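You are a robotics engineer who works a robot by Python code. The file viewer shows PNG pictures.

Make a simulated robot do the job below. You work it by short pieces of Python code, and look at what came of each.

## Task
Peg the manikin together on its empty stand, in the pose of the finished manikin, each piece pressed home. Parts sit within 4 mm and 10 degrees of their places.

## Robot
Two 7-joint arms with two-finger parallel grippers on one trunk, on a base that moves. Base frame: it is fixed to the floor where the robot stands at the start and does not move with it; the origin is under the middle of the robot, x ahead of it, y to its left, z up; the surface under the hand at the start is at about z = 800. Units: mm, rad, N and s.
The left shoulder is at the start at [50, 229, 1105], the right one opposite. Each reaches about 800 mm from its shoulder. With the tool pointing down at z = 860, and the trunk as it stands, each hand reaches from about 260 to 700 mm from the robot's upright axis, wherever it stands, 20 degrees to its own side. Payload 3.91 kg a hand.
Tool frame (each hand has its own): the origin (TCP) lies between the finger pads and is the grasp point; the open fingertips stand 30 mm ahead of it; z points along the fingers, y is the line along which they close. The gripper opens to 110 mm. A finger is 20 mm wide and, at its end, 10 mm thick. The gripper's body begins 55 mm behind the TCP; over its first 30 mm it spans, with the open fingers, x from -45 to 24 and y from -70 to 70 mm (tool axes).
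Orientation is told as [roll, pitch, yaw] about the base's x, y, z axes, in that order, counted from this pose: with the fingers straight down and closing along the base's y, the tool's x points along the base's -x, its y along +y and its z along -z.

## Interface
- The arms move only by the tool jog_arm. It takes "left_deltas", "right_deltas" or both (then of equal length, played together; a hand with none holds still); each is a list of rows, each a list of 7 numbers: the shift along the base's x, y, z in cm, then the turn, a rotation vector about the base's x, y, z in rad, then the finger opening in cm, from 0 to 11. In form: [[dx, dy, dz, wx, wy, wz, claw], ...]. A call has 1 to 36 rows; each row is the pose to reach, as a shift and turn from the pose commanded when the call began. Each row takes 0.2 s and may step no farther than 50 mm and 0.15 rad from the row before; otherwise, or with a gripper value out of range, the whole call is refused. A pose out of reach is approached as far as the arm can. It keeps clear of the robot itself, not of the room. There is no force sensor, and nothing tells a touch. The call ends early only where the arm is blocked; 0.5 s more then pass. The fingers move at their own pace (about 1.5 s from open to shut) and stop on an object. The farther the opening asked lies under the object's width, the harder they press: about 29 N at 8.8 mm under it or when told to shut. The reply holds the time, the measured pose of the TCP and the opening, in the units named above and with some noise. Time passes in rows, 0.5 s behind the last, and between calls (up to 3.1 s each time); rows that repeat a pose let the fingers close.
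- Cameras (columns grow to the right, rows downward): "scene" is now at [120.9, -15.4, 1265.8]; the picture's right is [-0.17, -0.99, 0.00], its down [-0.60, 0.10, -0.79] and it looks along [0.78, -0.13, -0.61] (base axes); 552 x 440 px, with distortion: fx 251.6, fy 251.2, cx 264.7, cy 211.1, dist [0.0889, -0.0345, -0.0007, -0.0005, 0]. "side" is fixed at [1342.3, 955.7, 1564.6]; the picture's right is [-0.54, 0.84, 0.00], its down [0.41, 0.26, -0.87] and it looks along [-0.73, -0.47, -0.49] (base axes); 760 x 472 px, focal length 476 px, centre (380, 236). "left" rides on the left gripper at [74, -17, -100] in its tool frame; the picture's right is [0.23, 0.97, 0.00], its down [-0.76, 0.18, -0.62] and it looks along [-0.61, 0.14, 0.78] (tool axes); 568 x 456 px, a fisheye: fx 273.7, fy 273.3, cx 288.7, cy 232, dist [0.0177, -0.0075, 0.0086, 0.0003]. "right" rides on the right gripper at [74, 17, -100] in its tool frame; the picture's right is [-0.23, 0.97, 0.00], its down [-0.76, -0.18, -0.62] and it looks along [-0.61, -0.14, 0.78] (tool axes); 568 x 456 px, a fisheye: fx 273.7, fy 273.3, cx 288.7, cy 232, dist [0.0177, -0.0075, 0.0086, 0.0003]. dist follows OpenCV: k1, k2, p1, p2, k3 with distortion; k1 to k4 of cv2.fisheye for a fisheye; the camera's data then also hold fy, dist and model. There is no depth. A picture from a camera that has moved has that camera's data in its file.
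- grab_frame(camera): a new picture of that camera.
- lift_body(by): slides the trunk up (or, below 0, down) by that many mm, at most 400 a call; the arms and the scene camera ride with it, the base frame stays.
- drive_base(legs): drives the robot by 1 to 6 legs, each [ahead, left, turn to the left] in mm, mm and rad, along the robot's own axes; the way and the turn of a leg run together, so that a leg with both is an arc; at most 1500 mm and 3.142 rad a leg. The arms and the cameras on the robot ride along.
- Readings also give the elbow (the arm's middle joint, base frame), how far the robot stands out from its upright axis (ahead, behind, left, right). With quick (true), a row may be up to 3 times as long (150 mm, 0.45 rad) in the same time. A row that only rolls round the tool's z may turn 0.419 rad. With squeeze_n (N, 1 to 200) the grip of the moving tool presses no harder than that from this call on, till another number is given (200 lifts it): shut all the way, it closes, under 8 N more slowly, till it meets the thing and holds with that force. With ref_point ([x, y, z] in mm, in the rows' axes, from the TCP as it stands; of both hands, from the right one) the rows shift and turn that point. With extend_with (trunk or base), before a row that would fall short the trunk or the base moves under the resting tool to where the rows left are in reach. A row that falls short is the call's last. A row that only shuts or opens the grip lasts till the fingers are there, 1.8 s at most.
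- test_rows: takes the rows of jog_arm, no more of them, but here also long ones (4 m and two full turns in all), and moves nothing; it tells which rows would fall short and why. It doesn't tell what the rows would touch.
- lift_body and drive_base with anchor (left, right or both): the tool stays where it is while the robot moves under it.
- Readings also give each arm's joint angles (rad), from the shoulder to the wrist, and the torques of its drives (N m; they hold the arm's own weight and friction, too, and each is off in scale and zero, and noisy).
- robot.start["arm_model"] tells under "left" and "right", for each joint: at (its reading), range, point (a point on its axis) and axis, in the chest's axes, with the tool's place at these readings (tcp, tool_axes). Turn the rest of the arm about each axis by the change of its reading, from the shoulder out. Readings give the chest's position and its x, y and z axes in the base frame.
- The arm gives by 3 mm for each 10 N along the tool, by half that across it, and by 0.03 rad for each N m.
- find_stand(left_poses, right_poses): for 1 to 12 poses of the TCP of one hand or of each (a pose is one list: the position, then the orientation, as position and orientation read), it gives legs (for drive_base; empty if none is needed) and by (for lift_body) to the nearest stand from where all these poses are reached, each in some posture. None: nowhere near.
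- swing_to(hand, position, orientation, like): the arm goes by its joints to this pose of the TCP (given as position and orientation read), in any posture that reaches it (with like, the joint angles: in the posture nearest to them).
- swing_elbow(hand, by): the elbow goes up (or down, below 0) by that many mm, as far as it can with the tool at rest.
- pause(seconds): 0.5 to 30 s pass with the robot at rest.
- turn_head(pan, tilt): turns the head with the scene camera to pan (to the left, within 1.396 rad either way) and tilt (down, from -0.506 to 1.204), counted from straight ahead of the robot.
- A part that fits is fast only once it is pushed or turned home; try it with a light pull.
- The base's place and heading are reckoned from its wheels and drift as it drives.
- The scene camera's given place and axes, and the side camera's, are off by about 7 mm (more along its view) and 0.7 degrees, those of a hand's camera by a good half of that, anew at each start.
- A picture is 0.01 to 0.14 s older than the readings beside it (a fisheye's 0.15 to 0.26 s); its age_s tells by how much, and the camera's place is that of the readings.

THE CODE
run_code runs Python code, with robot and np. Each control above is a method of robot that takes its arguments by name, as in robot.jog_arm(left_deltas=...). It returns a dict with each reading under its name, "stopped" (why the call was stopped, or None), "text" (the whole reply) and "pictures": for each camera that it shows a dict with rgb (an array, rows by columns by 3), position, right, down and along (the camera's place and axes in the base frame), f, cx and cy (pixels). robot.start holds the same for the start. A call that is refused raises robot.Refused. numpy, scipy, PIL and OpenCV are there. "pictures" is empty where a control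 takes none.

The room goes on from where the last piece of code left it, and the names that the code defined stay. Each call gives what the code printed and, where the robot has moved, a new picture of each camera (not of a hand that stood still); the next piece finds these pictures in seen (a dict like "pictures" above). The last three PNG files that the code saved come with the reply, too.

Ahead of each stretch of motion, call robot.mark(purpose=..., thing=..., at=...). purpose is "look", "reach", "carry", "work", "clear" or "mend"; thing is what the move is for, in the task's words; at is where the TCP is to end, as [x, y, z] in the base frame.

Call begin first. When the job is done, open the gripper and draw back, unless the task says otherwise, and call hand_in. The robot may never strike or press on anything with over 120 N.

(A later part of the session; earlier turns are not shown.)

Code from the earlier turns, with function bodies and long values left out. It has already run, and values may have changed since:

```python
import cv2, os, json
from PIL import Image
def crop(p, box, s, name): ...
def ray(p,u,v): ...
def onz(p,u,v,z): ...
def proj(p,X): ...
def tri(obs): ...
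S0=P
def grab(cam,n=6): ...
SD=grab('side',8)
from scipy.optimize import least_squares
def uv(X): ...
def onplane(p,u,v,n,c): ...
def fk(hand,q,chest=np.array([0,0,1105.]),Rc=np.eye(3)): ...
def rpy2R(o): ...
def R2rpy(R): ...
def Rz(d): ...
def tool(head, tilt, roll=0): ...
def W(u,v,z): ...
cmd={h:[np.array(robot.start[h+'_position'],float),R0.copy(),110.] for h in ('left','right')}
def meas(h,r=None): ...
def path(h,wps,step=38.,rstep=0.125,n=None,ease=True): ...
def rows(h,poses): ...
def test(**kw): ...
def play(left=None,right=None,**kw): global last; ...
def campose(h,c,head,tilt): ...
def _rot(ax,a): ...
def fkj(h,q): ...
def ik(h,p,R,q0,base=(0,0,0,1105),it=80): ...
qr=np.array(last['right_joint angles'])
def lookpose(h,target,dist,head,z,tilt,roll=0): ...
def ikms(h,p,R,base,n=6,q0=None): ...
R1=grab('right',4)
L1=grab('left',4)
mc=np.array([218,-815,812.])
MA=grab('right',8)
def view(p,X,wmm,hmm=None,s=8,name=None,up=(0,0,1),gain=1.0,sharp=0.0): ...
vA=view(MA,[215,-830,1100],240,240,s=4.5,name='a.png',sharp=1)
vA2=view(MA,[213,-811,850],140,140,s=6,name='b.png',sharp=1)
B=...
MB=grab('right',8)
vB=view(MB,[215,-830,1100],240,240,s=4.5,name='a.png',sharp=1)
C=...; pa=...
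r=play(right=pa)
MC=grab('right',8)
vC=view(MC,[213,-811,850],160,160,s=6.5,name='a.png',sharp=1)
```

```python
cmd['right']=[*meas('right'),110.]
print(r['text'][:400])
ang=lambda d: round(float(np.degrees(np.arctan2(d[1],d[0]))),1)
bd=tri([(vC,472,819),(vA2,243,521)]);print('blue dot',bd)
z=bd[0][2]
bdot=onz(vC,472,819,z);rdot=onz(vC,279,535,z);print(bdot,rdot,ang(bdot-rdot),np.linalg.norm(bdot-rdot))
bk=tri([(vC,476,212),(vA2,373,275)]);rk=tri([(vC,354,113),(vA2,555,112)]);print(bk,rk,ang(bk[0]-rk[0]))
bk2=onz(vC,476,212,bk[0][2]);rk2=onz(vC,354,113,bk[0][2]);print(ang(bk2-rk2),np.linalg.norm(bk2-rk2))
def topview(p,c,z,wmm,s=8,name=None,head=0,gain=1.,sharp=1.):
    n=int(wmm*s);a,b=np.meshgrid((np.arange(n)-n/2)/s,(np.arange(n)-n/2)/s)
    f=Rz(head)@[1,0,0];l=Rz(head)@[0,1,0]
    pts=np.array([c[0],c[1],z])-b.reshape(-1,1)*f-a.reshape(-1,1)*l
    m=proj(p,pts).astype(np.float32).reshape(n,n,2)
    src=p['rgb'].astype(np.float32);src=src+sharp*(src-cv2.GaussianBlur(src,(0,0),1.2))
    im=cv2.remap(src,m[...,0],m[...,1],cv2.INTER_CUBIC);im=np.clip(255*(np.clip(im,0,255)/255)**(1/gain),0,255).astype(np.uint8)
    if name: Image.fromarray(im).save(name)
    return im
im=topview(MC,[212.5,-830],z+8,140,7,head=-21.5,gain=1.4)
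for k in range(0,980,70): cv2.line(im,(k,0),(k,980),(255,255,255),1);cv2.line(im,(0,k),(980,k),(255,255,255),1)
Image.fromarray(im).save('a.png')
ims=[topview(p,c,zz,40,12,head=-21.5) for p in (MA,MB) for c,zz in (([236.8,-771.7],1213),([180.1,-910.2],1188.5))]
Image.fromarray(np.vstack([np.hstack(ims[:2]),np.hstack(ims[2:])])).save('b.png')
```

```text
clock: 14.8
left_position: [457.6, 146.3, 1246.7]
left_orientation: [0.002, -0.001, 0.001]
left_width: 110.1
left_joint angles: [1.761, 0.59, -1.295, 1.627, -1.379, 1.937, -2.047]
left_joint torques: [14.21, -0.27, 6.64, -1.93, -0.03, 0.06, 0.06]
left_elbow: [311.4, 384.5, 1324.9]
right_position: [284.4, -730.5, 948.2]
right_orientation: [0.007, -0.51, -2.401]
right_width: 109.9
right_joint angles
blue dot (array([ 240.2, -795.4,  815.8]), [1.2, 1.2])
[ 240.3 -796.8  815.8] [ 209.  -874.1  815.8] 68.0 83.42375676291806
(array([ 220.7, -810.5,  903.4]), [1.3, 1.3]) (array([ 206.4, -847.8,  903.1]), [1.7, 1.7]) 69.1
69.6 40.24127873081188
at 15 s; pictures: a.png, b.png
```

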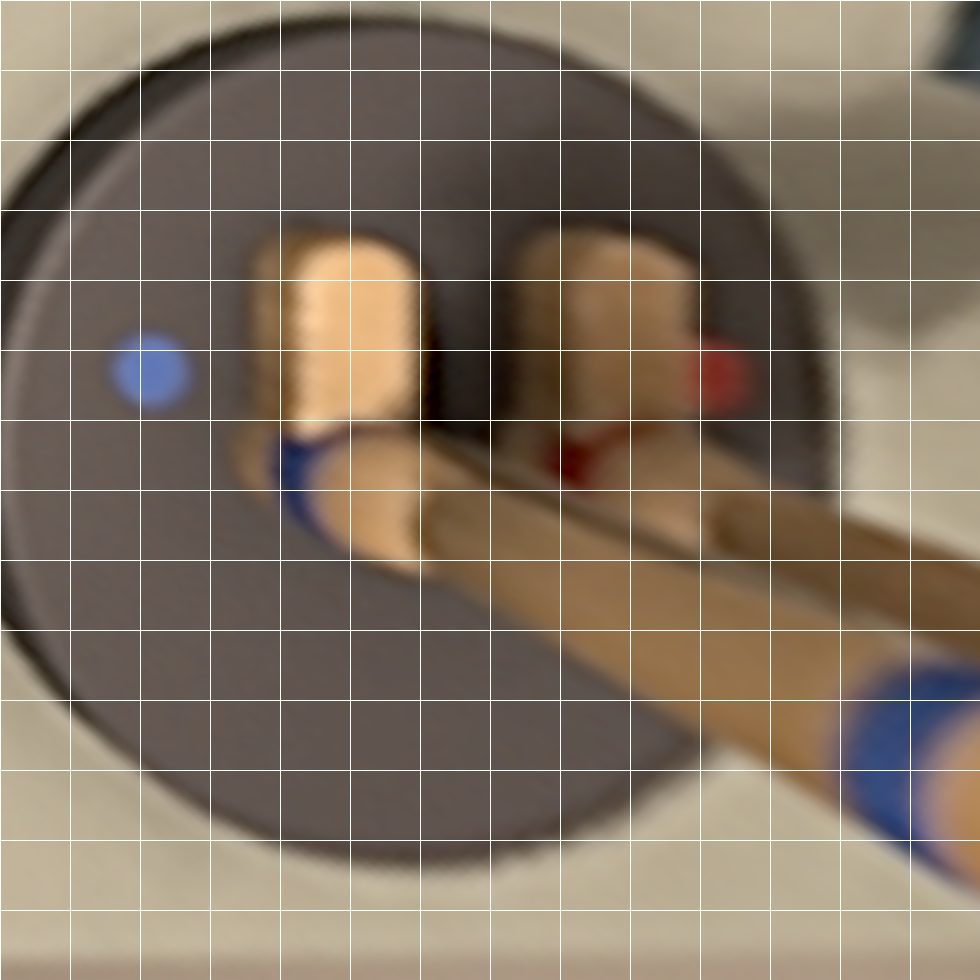

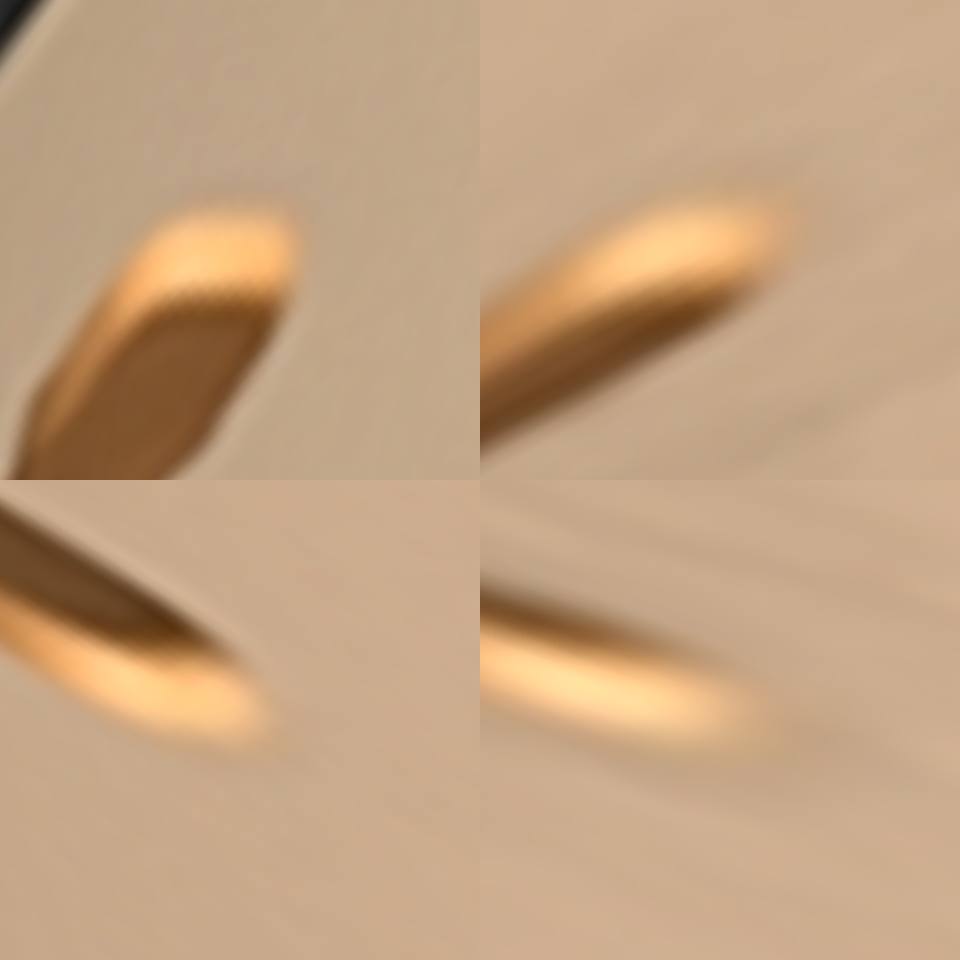

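```python
im=topview(L1,W(750,395,0),818,400,2.6,head=-21,name='a.png')
im=topview(SD,W(750,412,0),818,400,2.6,head=-21,name='b.png')
im=topview(R1,W(590,-9,0),815,200,5,head=-21,name='c.png')
print('stool',[uv(onz(S0['scene'],475,365,z)) for z in (450,600)])
print('foot',onz(SD,400,362,20),onz(SD,386,352,20))
```

```text
stool [array([ 560.1, -497.6,  450. ]), array([ 478.9, -400.8,  600. ])]
foot [-47.3 169.8  20. ] [-67.6  82.5  20. ]
at 15 s; pictures: a.png, b.png, c.png
```

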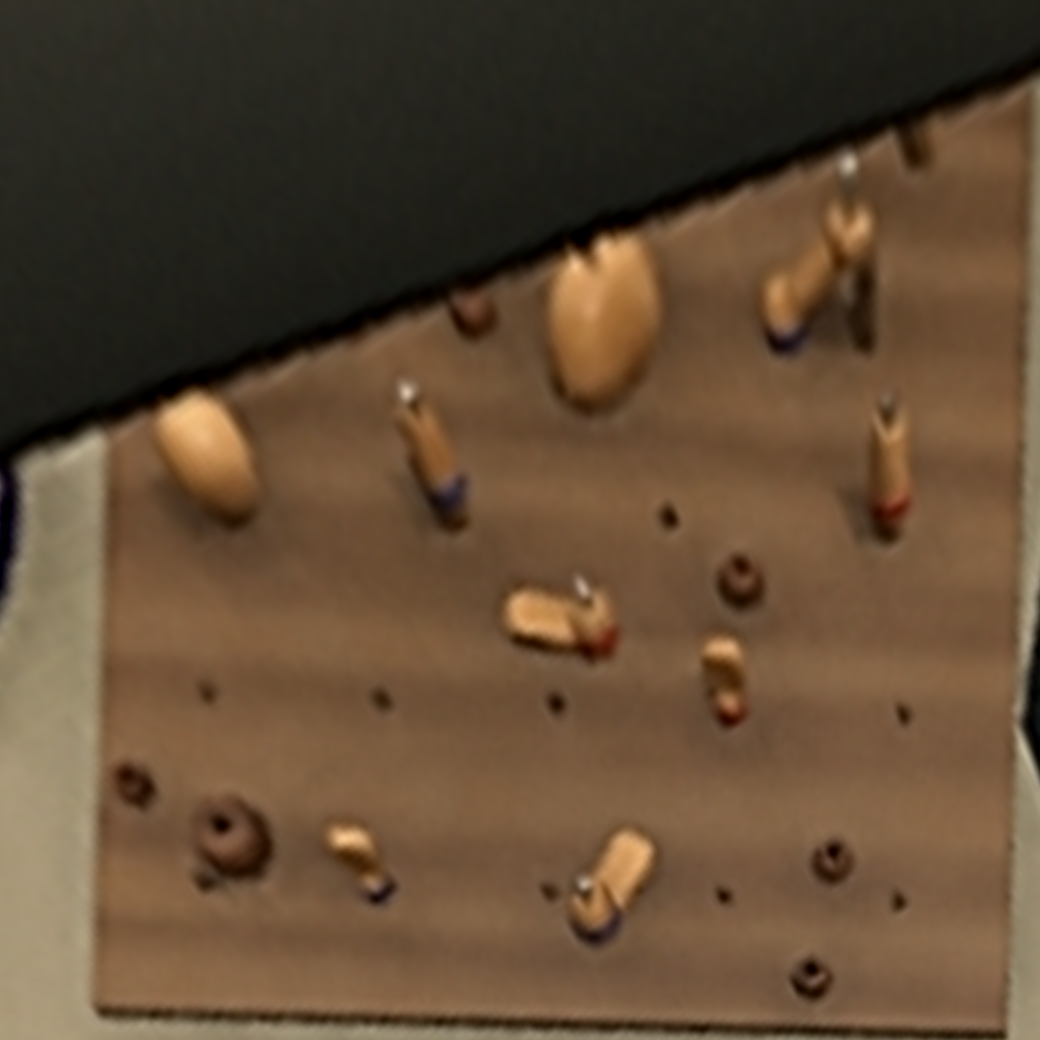

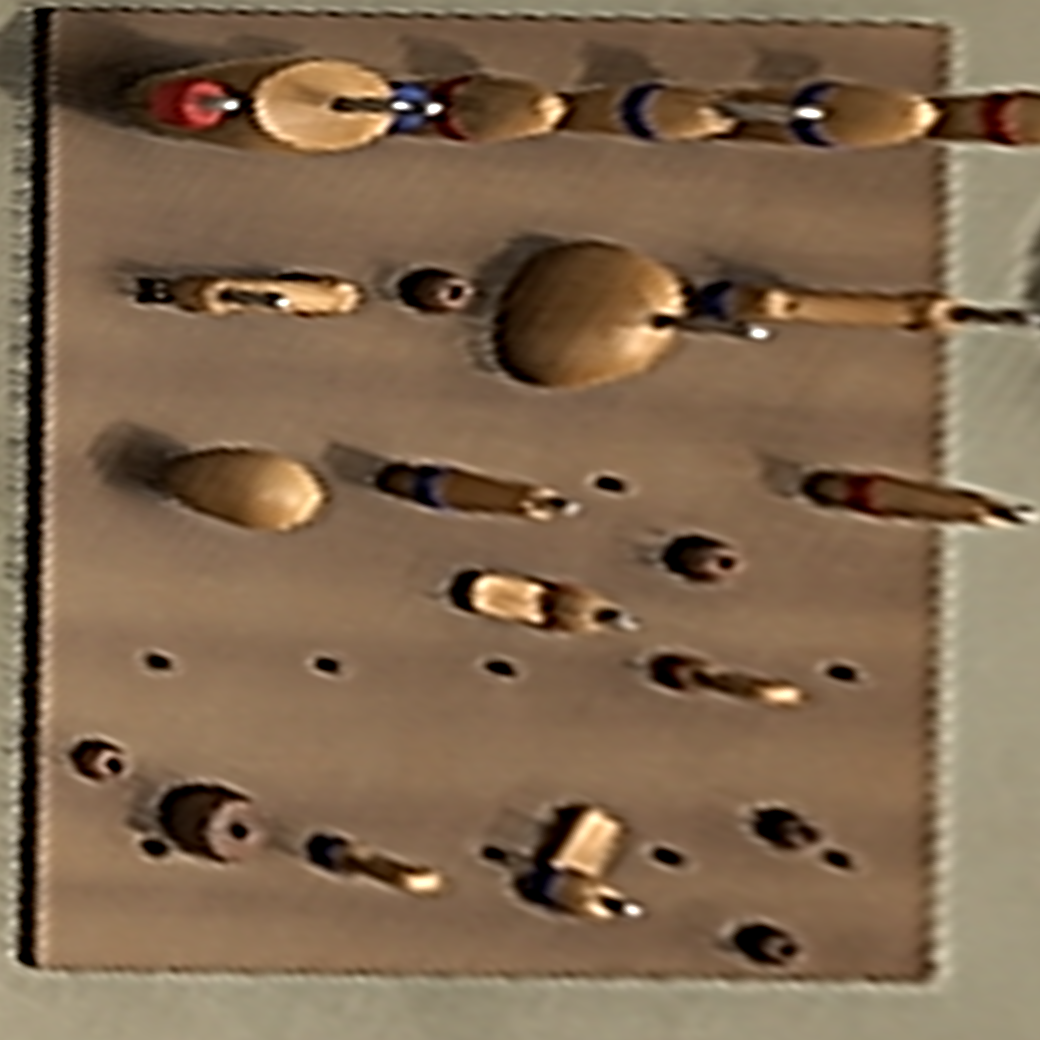

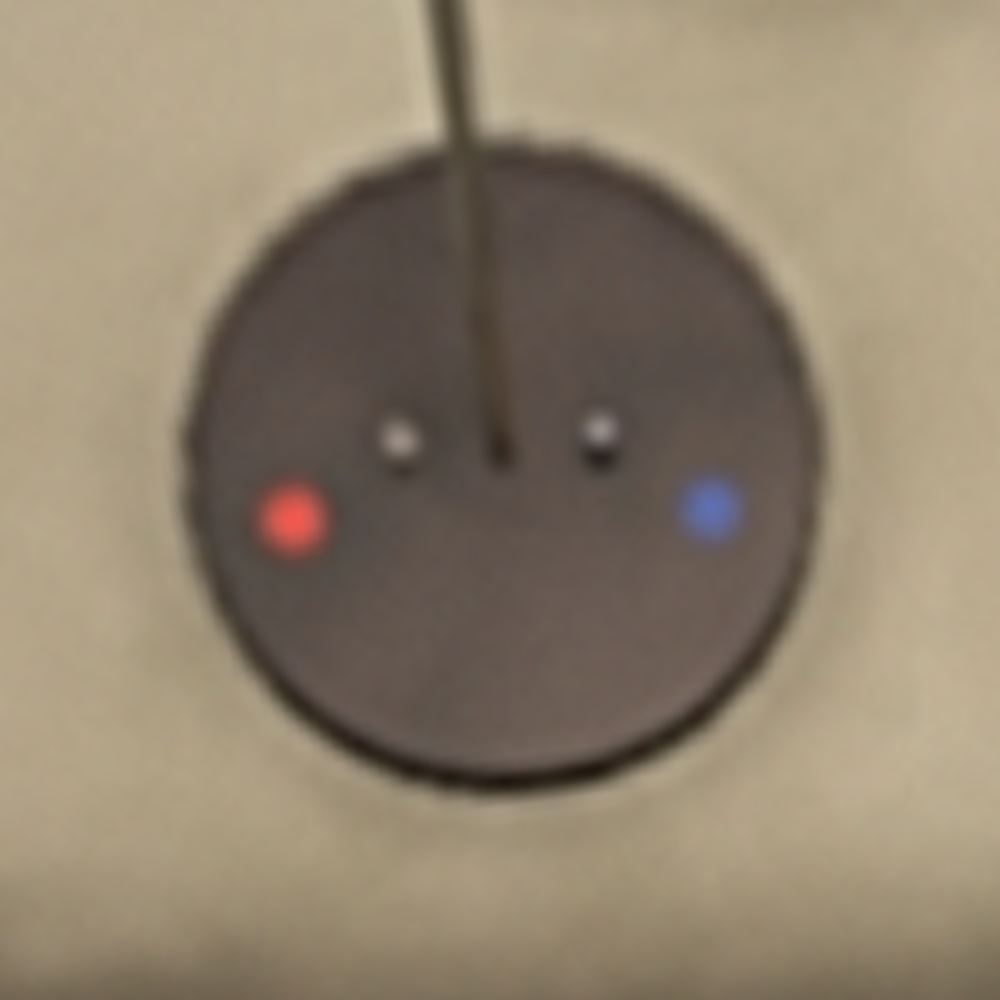

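```python
SD2=grab('side',4)
crop(SD2,(290,150,440,400),4,'a.png')
def sym(p,l,rr):
    f=lambda x: np.r_[proj(p,[x[0],x[2]+12,x[1]])[0]-l,proj(p,[x[0],-x[2]+12,x[1]])[0]-rr]
    s=least_squares(f,[100,400,120]);return s.x,s.fun
print('knee',sym(SD,(369,316),(322,293)))
crop(S0['scene'],(285,60,440,225),6,'b.png')
crop(seen['scene'],(200,190,290,275),9,'c.png')
def basepose(u,v,hd,z): b=W(u,v,0);return (b[0],b[1],hd,z)
def gp(X,head,tilt,roll=0,g=(0,0,24)):
    R=tool(head,tilt,roll);return np.array(X)-R@np.array(g),R
tasks={
 'pick red foot toe':gp(W(707,383,812),-118,25),'pick red foot side':gp(W(707,365,822),186,28),'pick blue foot toe':gp(W(614,358,812),131,25),'pick blue foot side':gp(W(598,366,822),184,28),
 'place red toe':gp(W(575,11,818),-19.5,25),'place blue toe':gp(W(575,-29,818),-19.5,25),
 'place red shin':gp(W(595,11,875),-65,30),'place blue shin':gp(W(595,-29,875),25,30),
 'pick red shin':gp(W(900,240,850),-21,30),'pick blue shin':gp(W(900,370,850),-21,30),'pick thigh':gp(W(900,435,855),-21,20),'pick chest':gp(W(900,515,850),-21,20),
 'pick red ua':gp(W(830,470,825),69,0),'pick knee':gp(W(830,413,812),-10,0),'pick pelvis':gp(W(821,364,830),-21,0)}
import time
for bp in [(130,130,-40,1150),(130,130,-40,1250),(130,200,-45,1150)]:
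    print(bp)
    for k,(p,R) in tasks.items():
        res=ikms('left',p,R,basepose(*bp),n=3)
        res=[x for x in res if x[0][5]>0]
        print('  ',k,[(np.round(x[0],1).tolist(),round(x[1],2)) for x in res[:2]])
```

```text
knee (array([134.2, 396. , 119.6]), array([ 0.6, -1.5, -0.7,  1.6]))
(130, 130, -40, 1150)
   pick red foot toe []
   pick red foot side [([1.1, 0.9, -1.2, 0.9, -1.4, 1.7, 0.8], np.float64(0.26)), ([1.4, 0.1, 1.9, 0.9, 1.4, 1.7, -0.1], np.float64(0.28))]
   pick blue foot toe [([1.4, 1.0, -1.8, 1.5, -1.5, 1.6, 0.4], np.float64(0.42)), ([0.9, -0.4, 1.1, 1.5, 1.8, 1.9, -1.2], np.float64(0.01))]
   pick blue foot side [([1.4, 1.2, -1.8, 1.5, -1.2, 1.4, 1.0], np.float64(0.56)), ([0.7, 1.2, -0.9, 1.5, -1.4, 1.7, 1.0], np.float64(0.33))]
   place red toe [([1.5, 0.2, -1.9, 1.8, -2.2, 1.4, -1.1], np.float64(0.59))]
   place blue toe [([1.4, 0.1, -1.9, 1.6, -2.1, 1.4, -1.2], np.float64(0.52))]
   place red shin [([1.4, 0.6, -1.7, 2.0, -2.2, 1.2, -2.0], np.float64(0.55))]
   place blue shin [([1.6, -0.1, -1.9, 1.2, -1.7, 1.6, -0.6], np.float64(0.28))]
   pick red shin [([1.4, 0.6, -1.6, 1.0, -2.0, 1.0, -2.3], np.float64(0.67))]
   pick blue shin [([1.3, 0.9, -1.6, 1.0, -1.9, 0.9, -2.6], np.float64(0.43))]
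   pick thigh [([1.4, 0.8, -1.5, 0.6, -1.6, 1.1, -3.0], np.float64(0.03))]
   pick chest []
   pick red ua [([1.3, 0.8, -1.5, 0.4, -1.6, 1.4, -1.6], np.float64(0.38)), ([1.2, 0.4, 1.0, 0.4, 2.3, 1.5, -2.0], np.float64(0.38))]
   pick knee [([1.3, 0.7, -1.5, 0.6, -1.6, 1.4, -2.8], np.float64(0.2))]
   pick pelvis [([1.4, 0.8, -1.5, 0.8, -1.6, 1.4, -2.8], np.float64(0.2))]
(130, 130, -40, 1250)
   pick red foot toe [([0.7, 1.0, -1.0, 1.1, -1.3, 1.1, 1.6], np.float64(0.87))]
   pick red foot side [([1.1, 0.2, 1.3, 0.5, 2.1, 1.8, 0.1], np.float64(0.23))]
   pick blue foot toe [([1.2, 0.9, -1.7, 1.3, -1.6, 1.4, 0.3], np.float64(0.56))]
   pick blue foot side [([0.9, 1.1, -1.5, 1.3, -1.3, 1.4, 0.9], np.float64(0.65))]
   place red toe [([1.2, 0.2, -1.9, 1.6, -2.4, 1.3, -1.1], np.float64(0.5))]
   place blue toe [([1.2, 0.1, -1.9, 1.4, -2.3, 1.3, -1.2], np.float64(0.47))]
   place red shin [([1.2, 0.5, -1.8, 1.8, -2.5, 1.0, -2.0], np.float64(0.4))]
   place blue shin [([1.3, -0.1, -1.9, 1.1, -2.0, 1.6, -0.7], np.float64(0.25))]
   pick red shin [([1.2, 0.5, -1.6, 0.7, -2.0, 0.8, -2.4], np.float64(0.61))]
   pick blue shin [([1.2, 0.7, -1.6, 0.7, -1.8, 0.7, -2.6], np.float64(0.36))]
   pick thigh []
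   pick chest []
   pick red ua []
   pick knee []
   pick pelvis [([1.2, 0.6, -1.5, 0.4, -1.6, 1.2, -3.0], np.float64(0.01))]
(130, 200, -45, 1150)
   pick red foot toe [([1.4, 1.3, -1.8, 1.5, -1.1, 1.0, 1.8], np.float64(0.81)), ([1.3, -0.1, 1.7, 1.5, 2.0, 1.8, 0.5], np.float64(0.22))]
   pick red foot side [([1.6, 0.0, 2.1, 1.1, 1.2, 1.6, -0.1], np.float64(0.41)), ([1.3, 1.0, -1.5, 1.1, -1.2, 1.6, 0.9], np.float64(0.42))]
   pick blue foot toe [([1.4, 1.0, -1.8, 1.6, -1.4, 1.6, 0.5], np.float64(0.44))]
   pick blue foot side []
   place red toe [([1.5, 0.1, -1.9, 1.6, -2.1, 1.4, -1.1], np.float64(0.53)), ([0.4, -0.3, -0.5, 1.6, 2.7, 1.8, -2.3], np.float64(0.06))]
   place blue toe [([1.4, 0.0, -1.8, 1.4, -2.1, 1.4, -1.2], np.float64(0.41))]
   place red shin [([1.4, 0.4, -1.7, 1.8, -2.2, 1.2, -1.9], np.float64(0.64))]
   place blue shin [([1.5, -0.2, -1.9, 0.9, -1.8, 1.7, -0.7], np.float64(0.16))]
   pick red shin [([1.4, 0.6, -1.6, 1.0, -2.0, 1.0, -2.2], np.float64(0.81)), ([0.9, -0.0, 0.3, 1.0, 2.8, 1.3, -3.0], np.float64(0.0))]
   pick blue shin [([1.3, 0.9, -1.6, 1.1, -2.0, 0.9, -2.4], np.float64(0.64))]
   pick thigh [([1.4, 0.9, -1.5, 0.9, -1.7, 1.1, -2.7], np.float64(0.29))]
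   pick chest [([1.3, 1.0, -1.5, 0.8, -1.6, 1.0, -2.9], np.float64(0.06)), ([1.3, 0.3, 1.5, 0.8, 2.0, 1.2, 2.5], np.float64(0.51))]
   pick red ua [([1.3, 0.9, -1.5, 0.8, -1.6, 1.4, -1.3], np.float64(0.65)), ([1.2, 0.2, 1.3, 0.8, 2.1, 1.6, -2.1], np.float64(0.44))]
   pick knee [([1.3, 0.9, -1.5, 0.8, -1.6, 1.3, -2.6], np.float64(0.44)), ([1.3, 0.0, 1.5, 0.8, 1.8, 1.5, 2.9], np.float64(0.12))]
   pick pelvis [([1.4, 0.8, -1.6, 0.9, -1.6, 1.4, -2.6], np.float64(0.39))]
at 15 s; pictures: a.png, b.png, c.png
```

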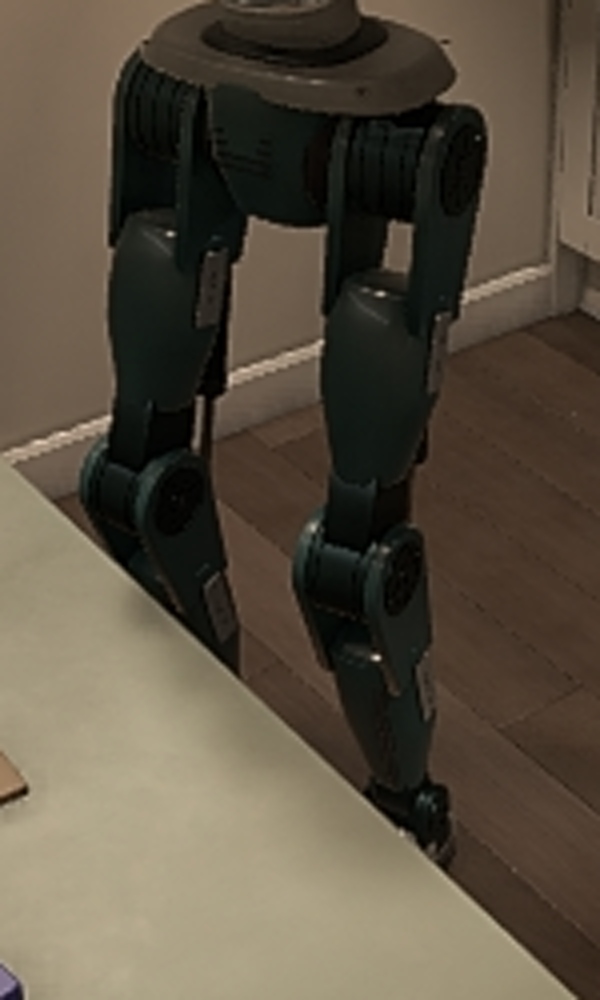

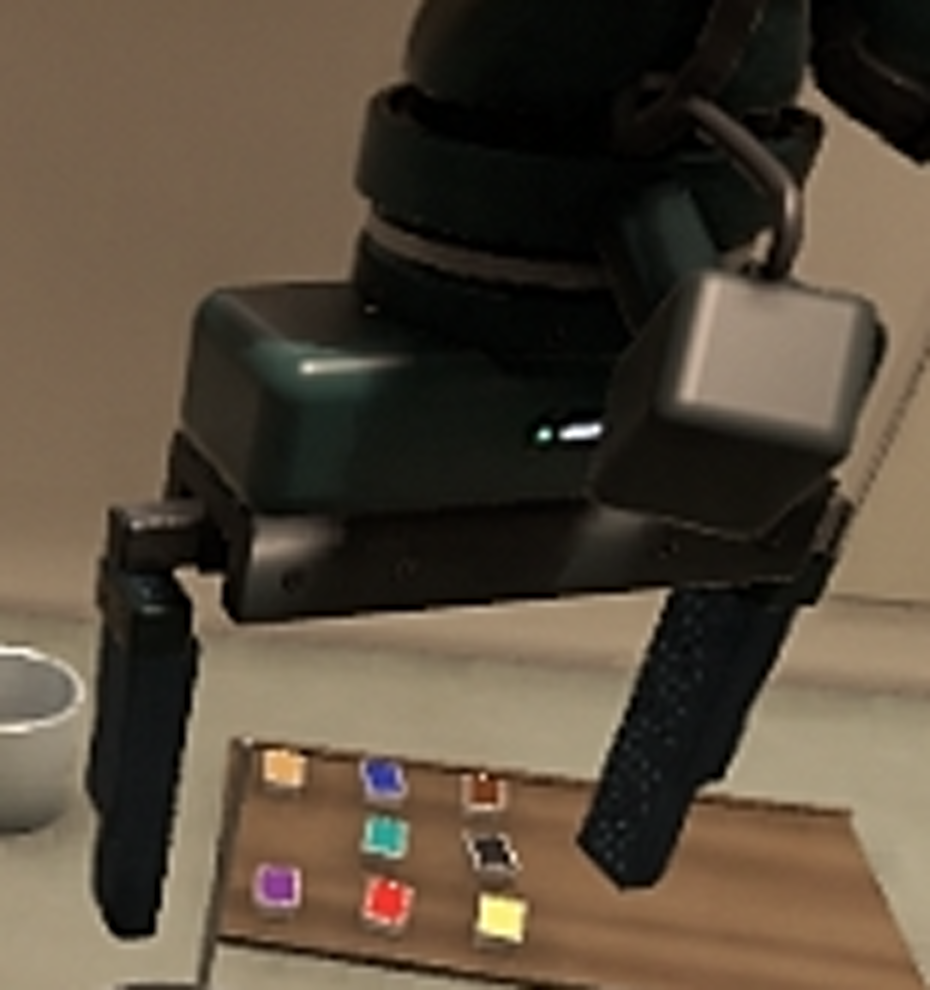

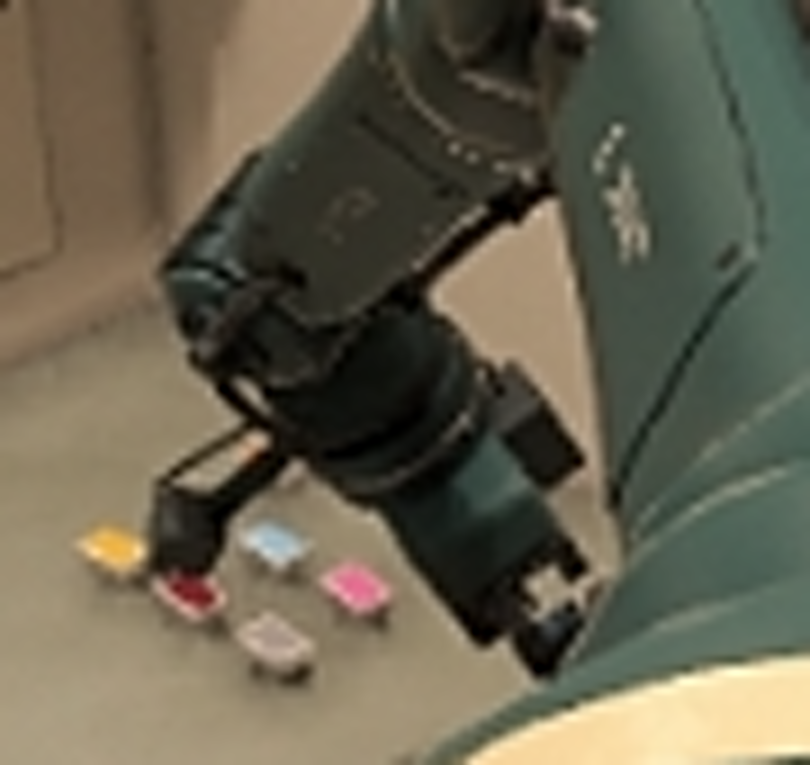

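```python
def go(purpose,thing,left=None,right=None,**kw):
    ps={h:list(v) for h,v in (('left',left),('right',right)) if v is not None}
    N=max(len(v) for v in ps.values())
    tt={h:(v+[v[-1]]*(N-len(v)))[:36] for h,v in ps.items()}
    t=test(**tt)
    if not t.startswith('every'): raise RuntimeError(t)
    robot.mark(purpose=purpose,thing=thing,at=[float(x) for x in (left if left is not None else right)[-1][0]])
    return play(left=left,right=right,**kw)
pa=path('right',[(np.array([360,-620,1040.]),tool(-128,5),90),(np.array([440,-380,1150.]),tool(90,40,180),0)])
print(len(pa),test(right=pa))
q,e,m,el=ik('right',pa[-1][0],pa[-1][1],qr,(0,0,0,1270));print(q,e,m,el)
```

```text
16 every row is in reach
[ 1.4  1.3 -1.3  1.5 -0.9  1.6 -1.4] 2.687485689426198e-13 0.4441457435354004 [ 142.  -525.6 1263.1]
at 15 s; pictures: scene, side
```

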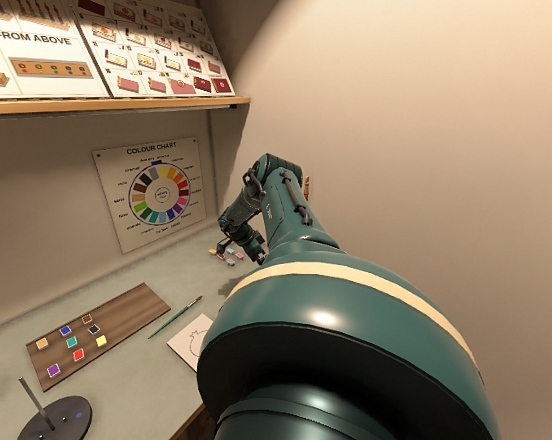

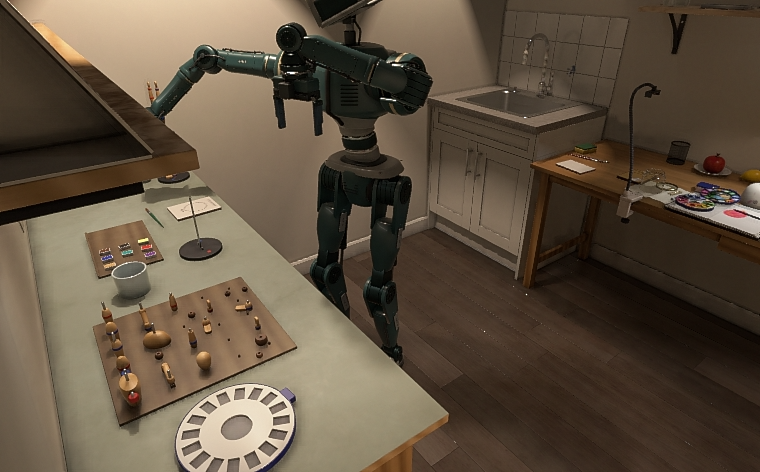

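```python
r=go('clear','finished manikin',right=pa)
print(r['right_joint angles'],r['stands out'])
if np.linalg.norm(meas('right')[0]-cmd['right'][0])<40:
    robot.mark(purpose='reach',thing='manikin parts and stand',at=[615,-110,1246])
    r=robot.drive_base(legs=[[134,178,-0.785]]);last=r
    print(r['text'])
```

```text
right at [ 439.8 -379.4 1149.2] err [-0.2  0.6 -0.8] rot [-0.24, 0.22, -0.29] w 0.1 chest z 1270.4 t 18.4
[-0.672, 1.979, 0.435, 1.489, -0.506, 1.328, -1.649] [503.0, 295.0, 454.0, 573.0]
clock: 20.9
left_position: [609.0, -115.6, 1246.7]
left_orientation: [-0.001, -0.001, -0.797]
left_width: 110.1
left_joint angles: [1.761, 0.59, -1.295, 1.627, -1.379, 1.937, -2.047]
left_joint torques: [13.87, 0.54, 5.91, -1.59, -0.06, 0.0, 0.08]
left_elbow: [678.0, 153.4, 1324.5]
right_position: [219.2, -472.5, 1150.2]
right_orientation: [-0.002, 0.695, -2.369]
right_width: 0.1
right_joint angles: [-0.677, 1.981, 0.436, 1.485, -0.504, 1.33, -1.656]
right_joint torques: [13.65, 8.07, 4.19, -1.05, 0.74, 0.29, -0.05]
right_elbow: [-78.7, -354.1, 1359.1]
trunk travel left (down, up): [-489.0, 14.0]
robot x, y, heading: [183.4, 105.2, -0.798]
stands out: [503.0, 295.0, 454.0, 572.0]
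chest position: [185.0, 107.8, 1270.6]
chest axes: [[0.698, -0.7161, 0.0004], [0.7161, 0.698, -0.0001], [-0.0002, 0.0004, 1.0]]
head pan, tilt: [-1.25, 0.45]
at 21 s; pictures: scene, right, left, side
```

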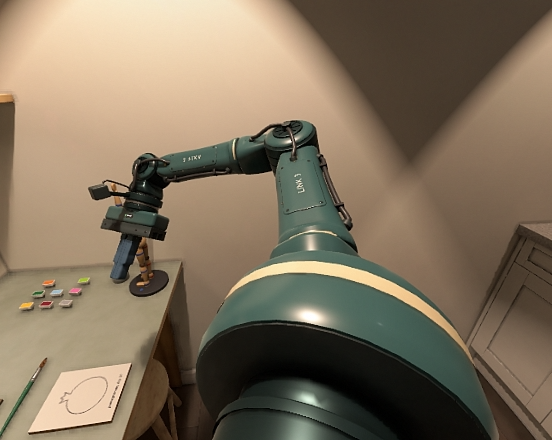

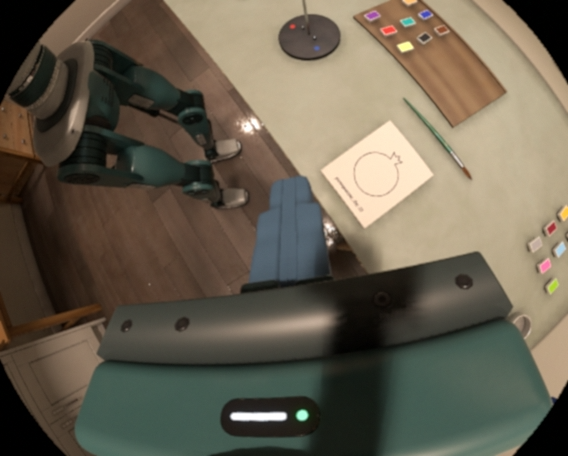

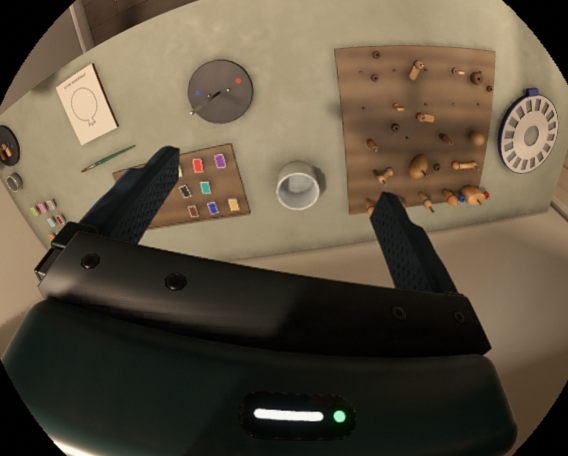

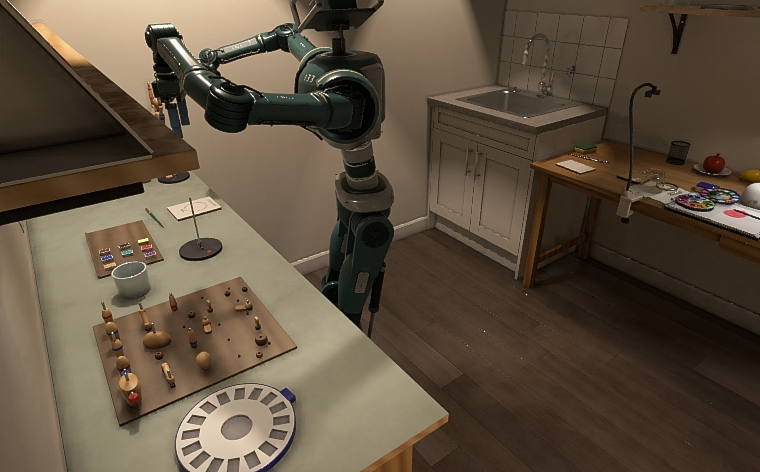

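```python
def grabh(h,n=6):
    p=grab(h,n);p['tcp'],p['Rt']=meas(h);p['hand']=h;return p
L2=grabh('left');R2=grabh('right')
for k in (L2,R2):
    print(k['Rt'].T@(k['position']-k['tcp']), np.round(k['Rt'].T@k['along'],4).tolist(), np.round(k['Rt'].T@k['right'],4).tolist())
robot.mark(purpose='reach',thing='manikin parts and stand',at=[609,-116,1126])
r=robot.lift_body(by=-120);last=r
robot.mark(purpose='look',thing='manikin parts and stand',at=[609,-116,1126])
r=robot.turn_head(pan=0.42,tilt=0.7);last=r
print(r['text'])
for h in cmd: cmd[h]=[*meas(h),cmd[h][2]]
L3=grabh('left');R3=grabh('right');S3=grab('scene',8)
view(S3,W(760,390,820),420,300,s=2.6,name='a.png')
topview(L3,W(750,395,0),818,400,2.6,head=-21,name='b.png');
```

```text
[ 73.2 -17.4 -99.2] [-0.607, 0.1398, 0.7823] [0.2248, 0.9745, 0.0004]
[ 73.1  17.1 -99. ] [-0.6048, -0.1428, 0.7834] [-0.2289, 0.9735, 0.0008]
clock: 25.0
left_position: [610.7, -117.9, 1126.6]
left_orientation: [-0.001, -0.001, -0.799]
left_width: 110.1
left_joint angles: [1.756, 0.59, -1.295, 1.628, -1.382, 1.936, -2.046]
left_joint torques: [14.03, -0.1, 6.07, -1.3, -0.06, 0.04, 0.04]
left_elbow: [680.4, 154.5, 1204.3]
right_position: [220.3, -472.5, 1031.0]
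right_orientation: [-0.004, 0.695, -2.371]
right_width: 0.1
right_joint angles: [-0.682, 1.977, 0.443, 1.485, -0.508, 1.328, -1.655]
right_joint torques: [14.09, 7.6, 4.24, -0.92, 0.77, 0.27, -0.07]
right_elbow: [-78.9, -352.5, 1241.6]
trunk travel left (down, up): [-369.0, 134.0]
robot x, y, heading: [183.7, 105.2, -0.799]
stands out: [504.0, 295.0, 454.0, 573.0]
chest position: [184.9, 108.0, 1151.8]
chest axes: [[0.6978, -0.7163, 0.0], [0.7163, 0.6978, 0.0], [0.0, 0.0, 1.0]]
head pan, tilt: [0.421, 0.7]
at 25 s; pictures: scene, right, left, side, a.png, b.png
```

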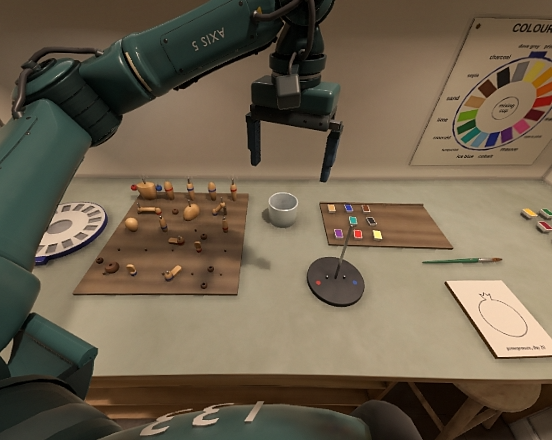

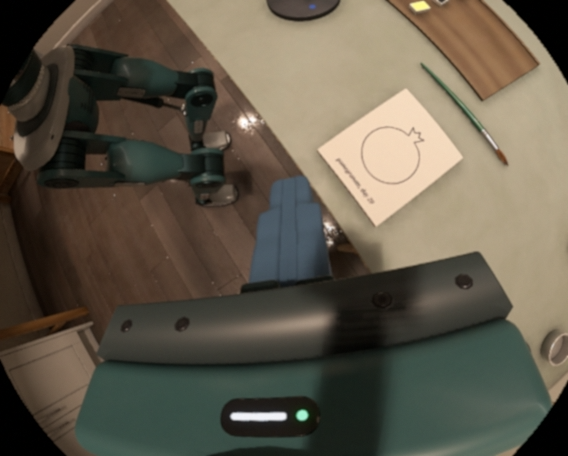

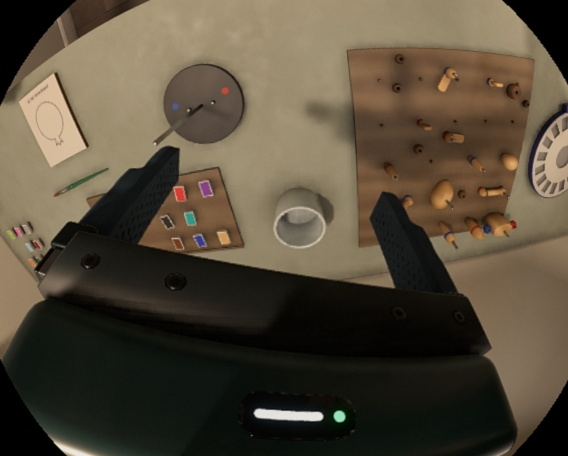

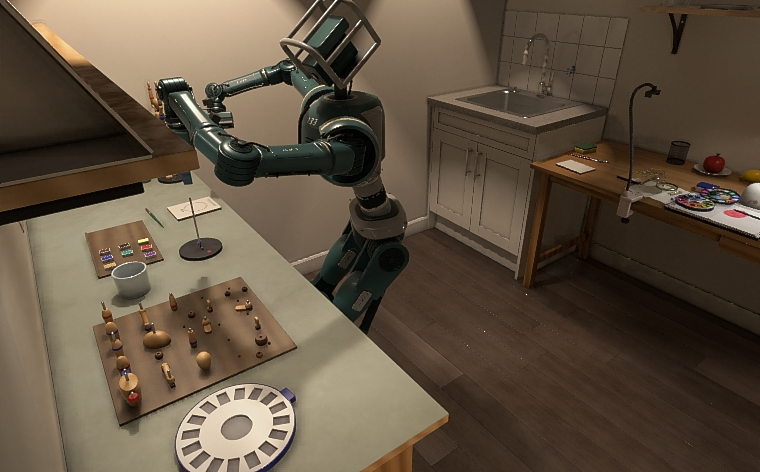

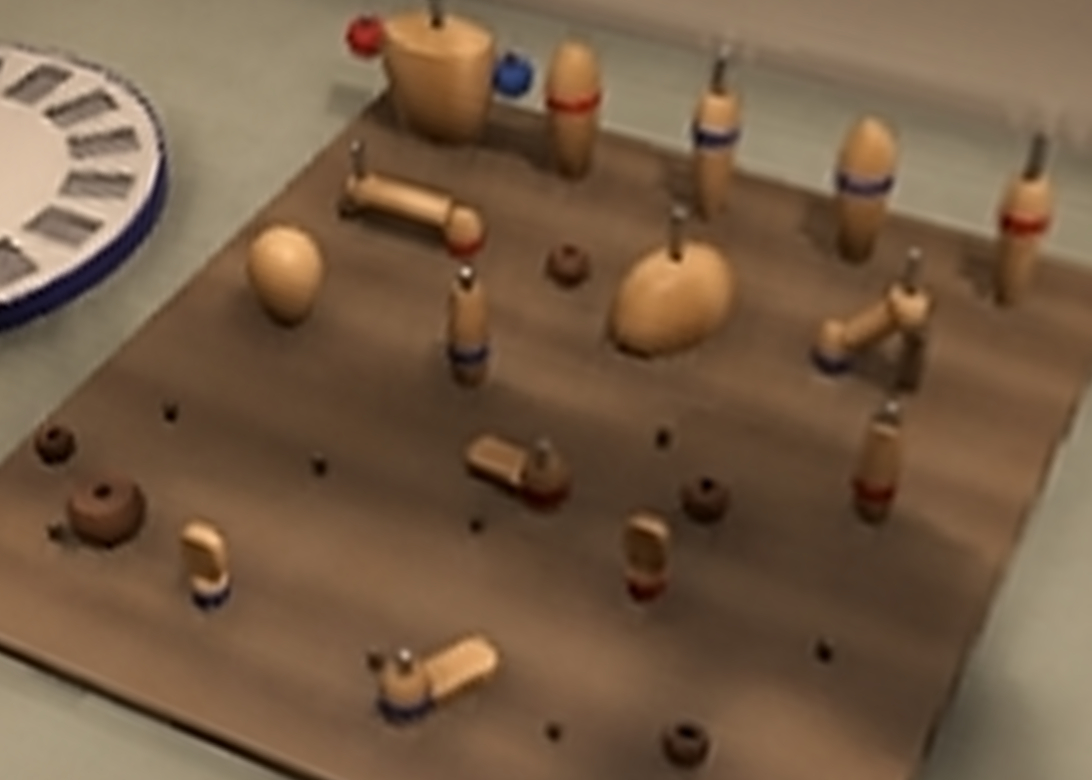

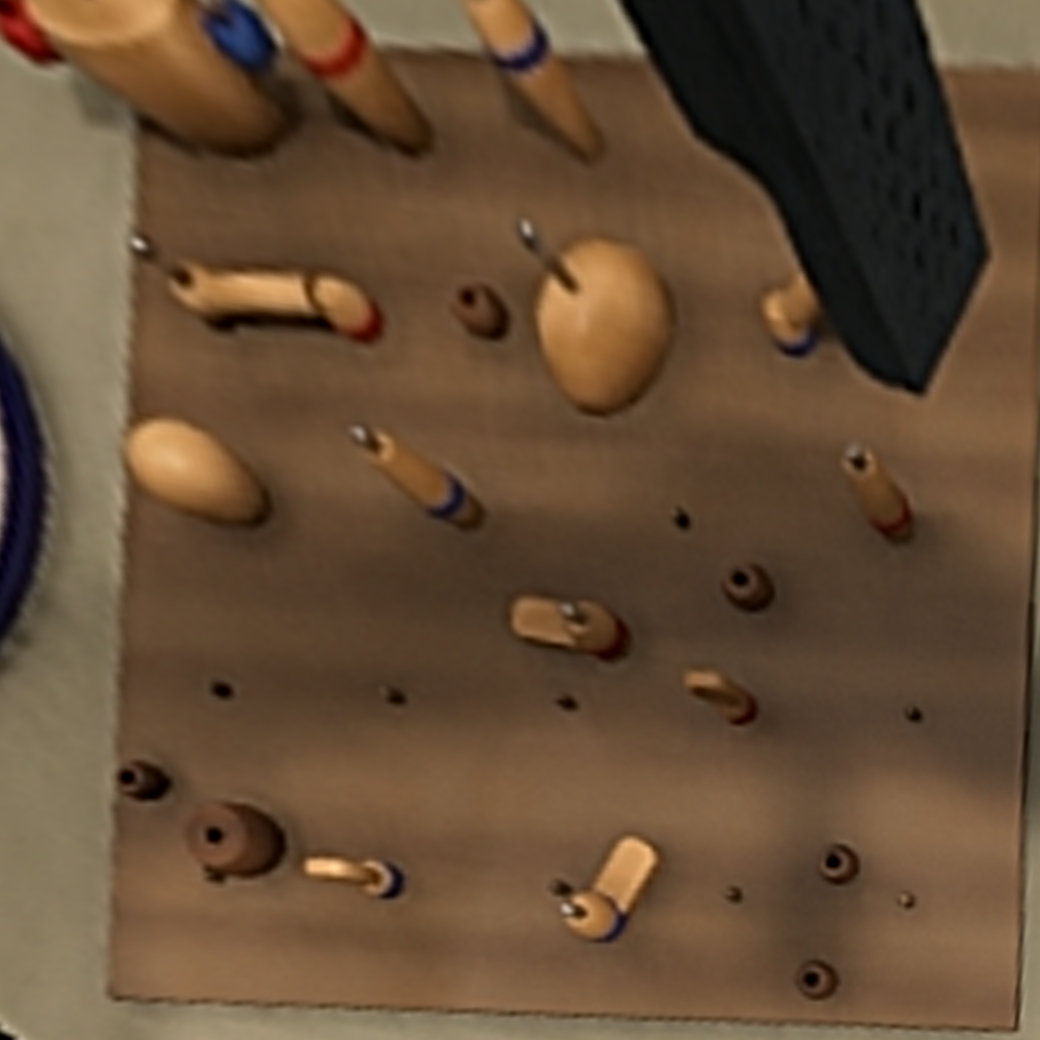

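```python
for i in range(4):
    rr=robot.grab_frame(camera='left');p=rr['pictures']['left']
    print(p['position'].tolist(),p['along'].tolist(),p['right'].tolist(),p['age_s'],list(rr.keys()))
def toolcam(p):
    q=dict(p);Rt=p['Rt']
    q['position']=Rt.T@(p['position']-p['tcp'])
    for k in ('right','down','along'): q[k]=Rt.T@p[k]
    return q
def overlay(q,pts,name=None,col=(0,255,0),r=3,lines=False,im=None):
    im=q['rgb'].copy() if im is None else im
    m=proj(q,pts)
    if lines: cv2.polylines(im,[np.round(m*16).astype(np.int32)],False,col,1,cv2.LINE_AA,4)
    else:
        for a in m: cv2.circle(im,(int(round(a[0]*16)),int(round(a[1]*16))),r*16,col,1,cv2.LINE_AA,4)
    if name: Image.fromarray(im).save(name)
    return im
T=toolcam(L3)
ims=[]
for sy in (-1,1):
    q=view(T,[0,sy*58,15],60,70,s=9,up=(1,0,0),gain=2.0)
    ims.append(overlay(q,[[10,sy*55,-20],[10,sy*55,30],[-10,sy*55,30],[-10,sy*55,-20],[-10,sy*55,30],[10,sy*55,30],[10,sy*65,30],[10,sy*65,0]],lines=True))
Image.fromarray(np.hstack(ims)).save('a.png')
T=toolcam(R3);q=view(T,[0,0,10],60,70,s=12,up=(1,0,0),gain=1.5)
overlay(q,[[10,0,-20],[10,0,30],[10,10,30],[10,10,0],[10,10,30],[10,-10,30],[10,-10,0]],'b.png',lines=True);
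view(S3,L3['tcp']+[0,0,20],190,170,s=5,name='c.png',gain=1.8);
```

```text
[545.8, -75.1, 1226.5] [0.5245, -0.3367, -0.782] [0.5399, 0.8417, -0.0003] 0.24 ['stopped', 'text', 'taken', 'pictures']
[545.8, -75.1, 1226.5] [0.5245, -0.3367, -0.782] [0.5399, 0.8417, -0.0003] 0.24 ['stopped', 'text', 'taken', 'pictures']
[545.8, -75.1, 1226.5] [0.5245, -0.3367, -0.782] [0.5399, 0.8417, -0.0003] 0.24 ['stopped', 'text', 'taken', 'pictures']
[545.8, -75.1, 1226.5] [0.5245, -0.3367, -0.782] [0.5399, 0.8417, -0.0003] 0.24 ['stopped', 'text', 'taken', 'pictures']
at 25 s; pictures: a.png, b.png, c.png
```

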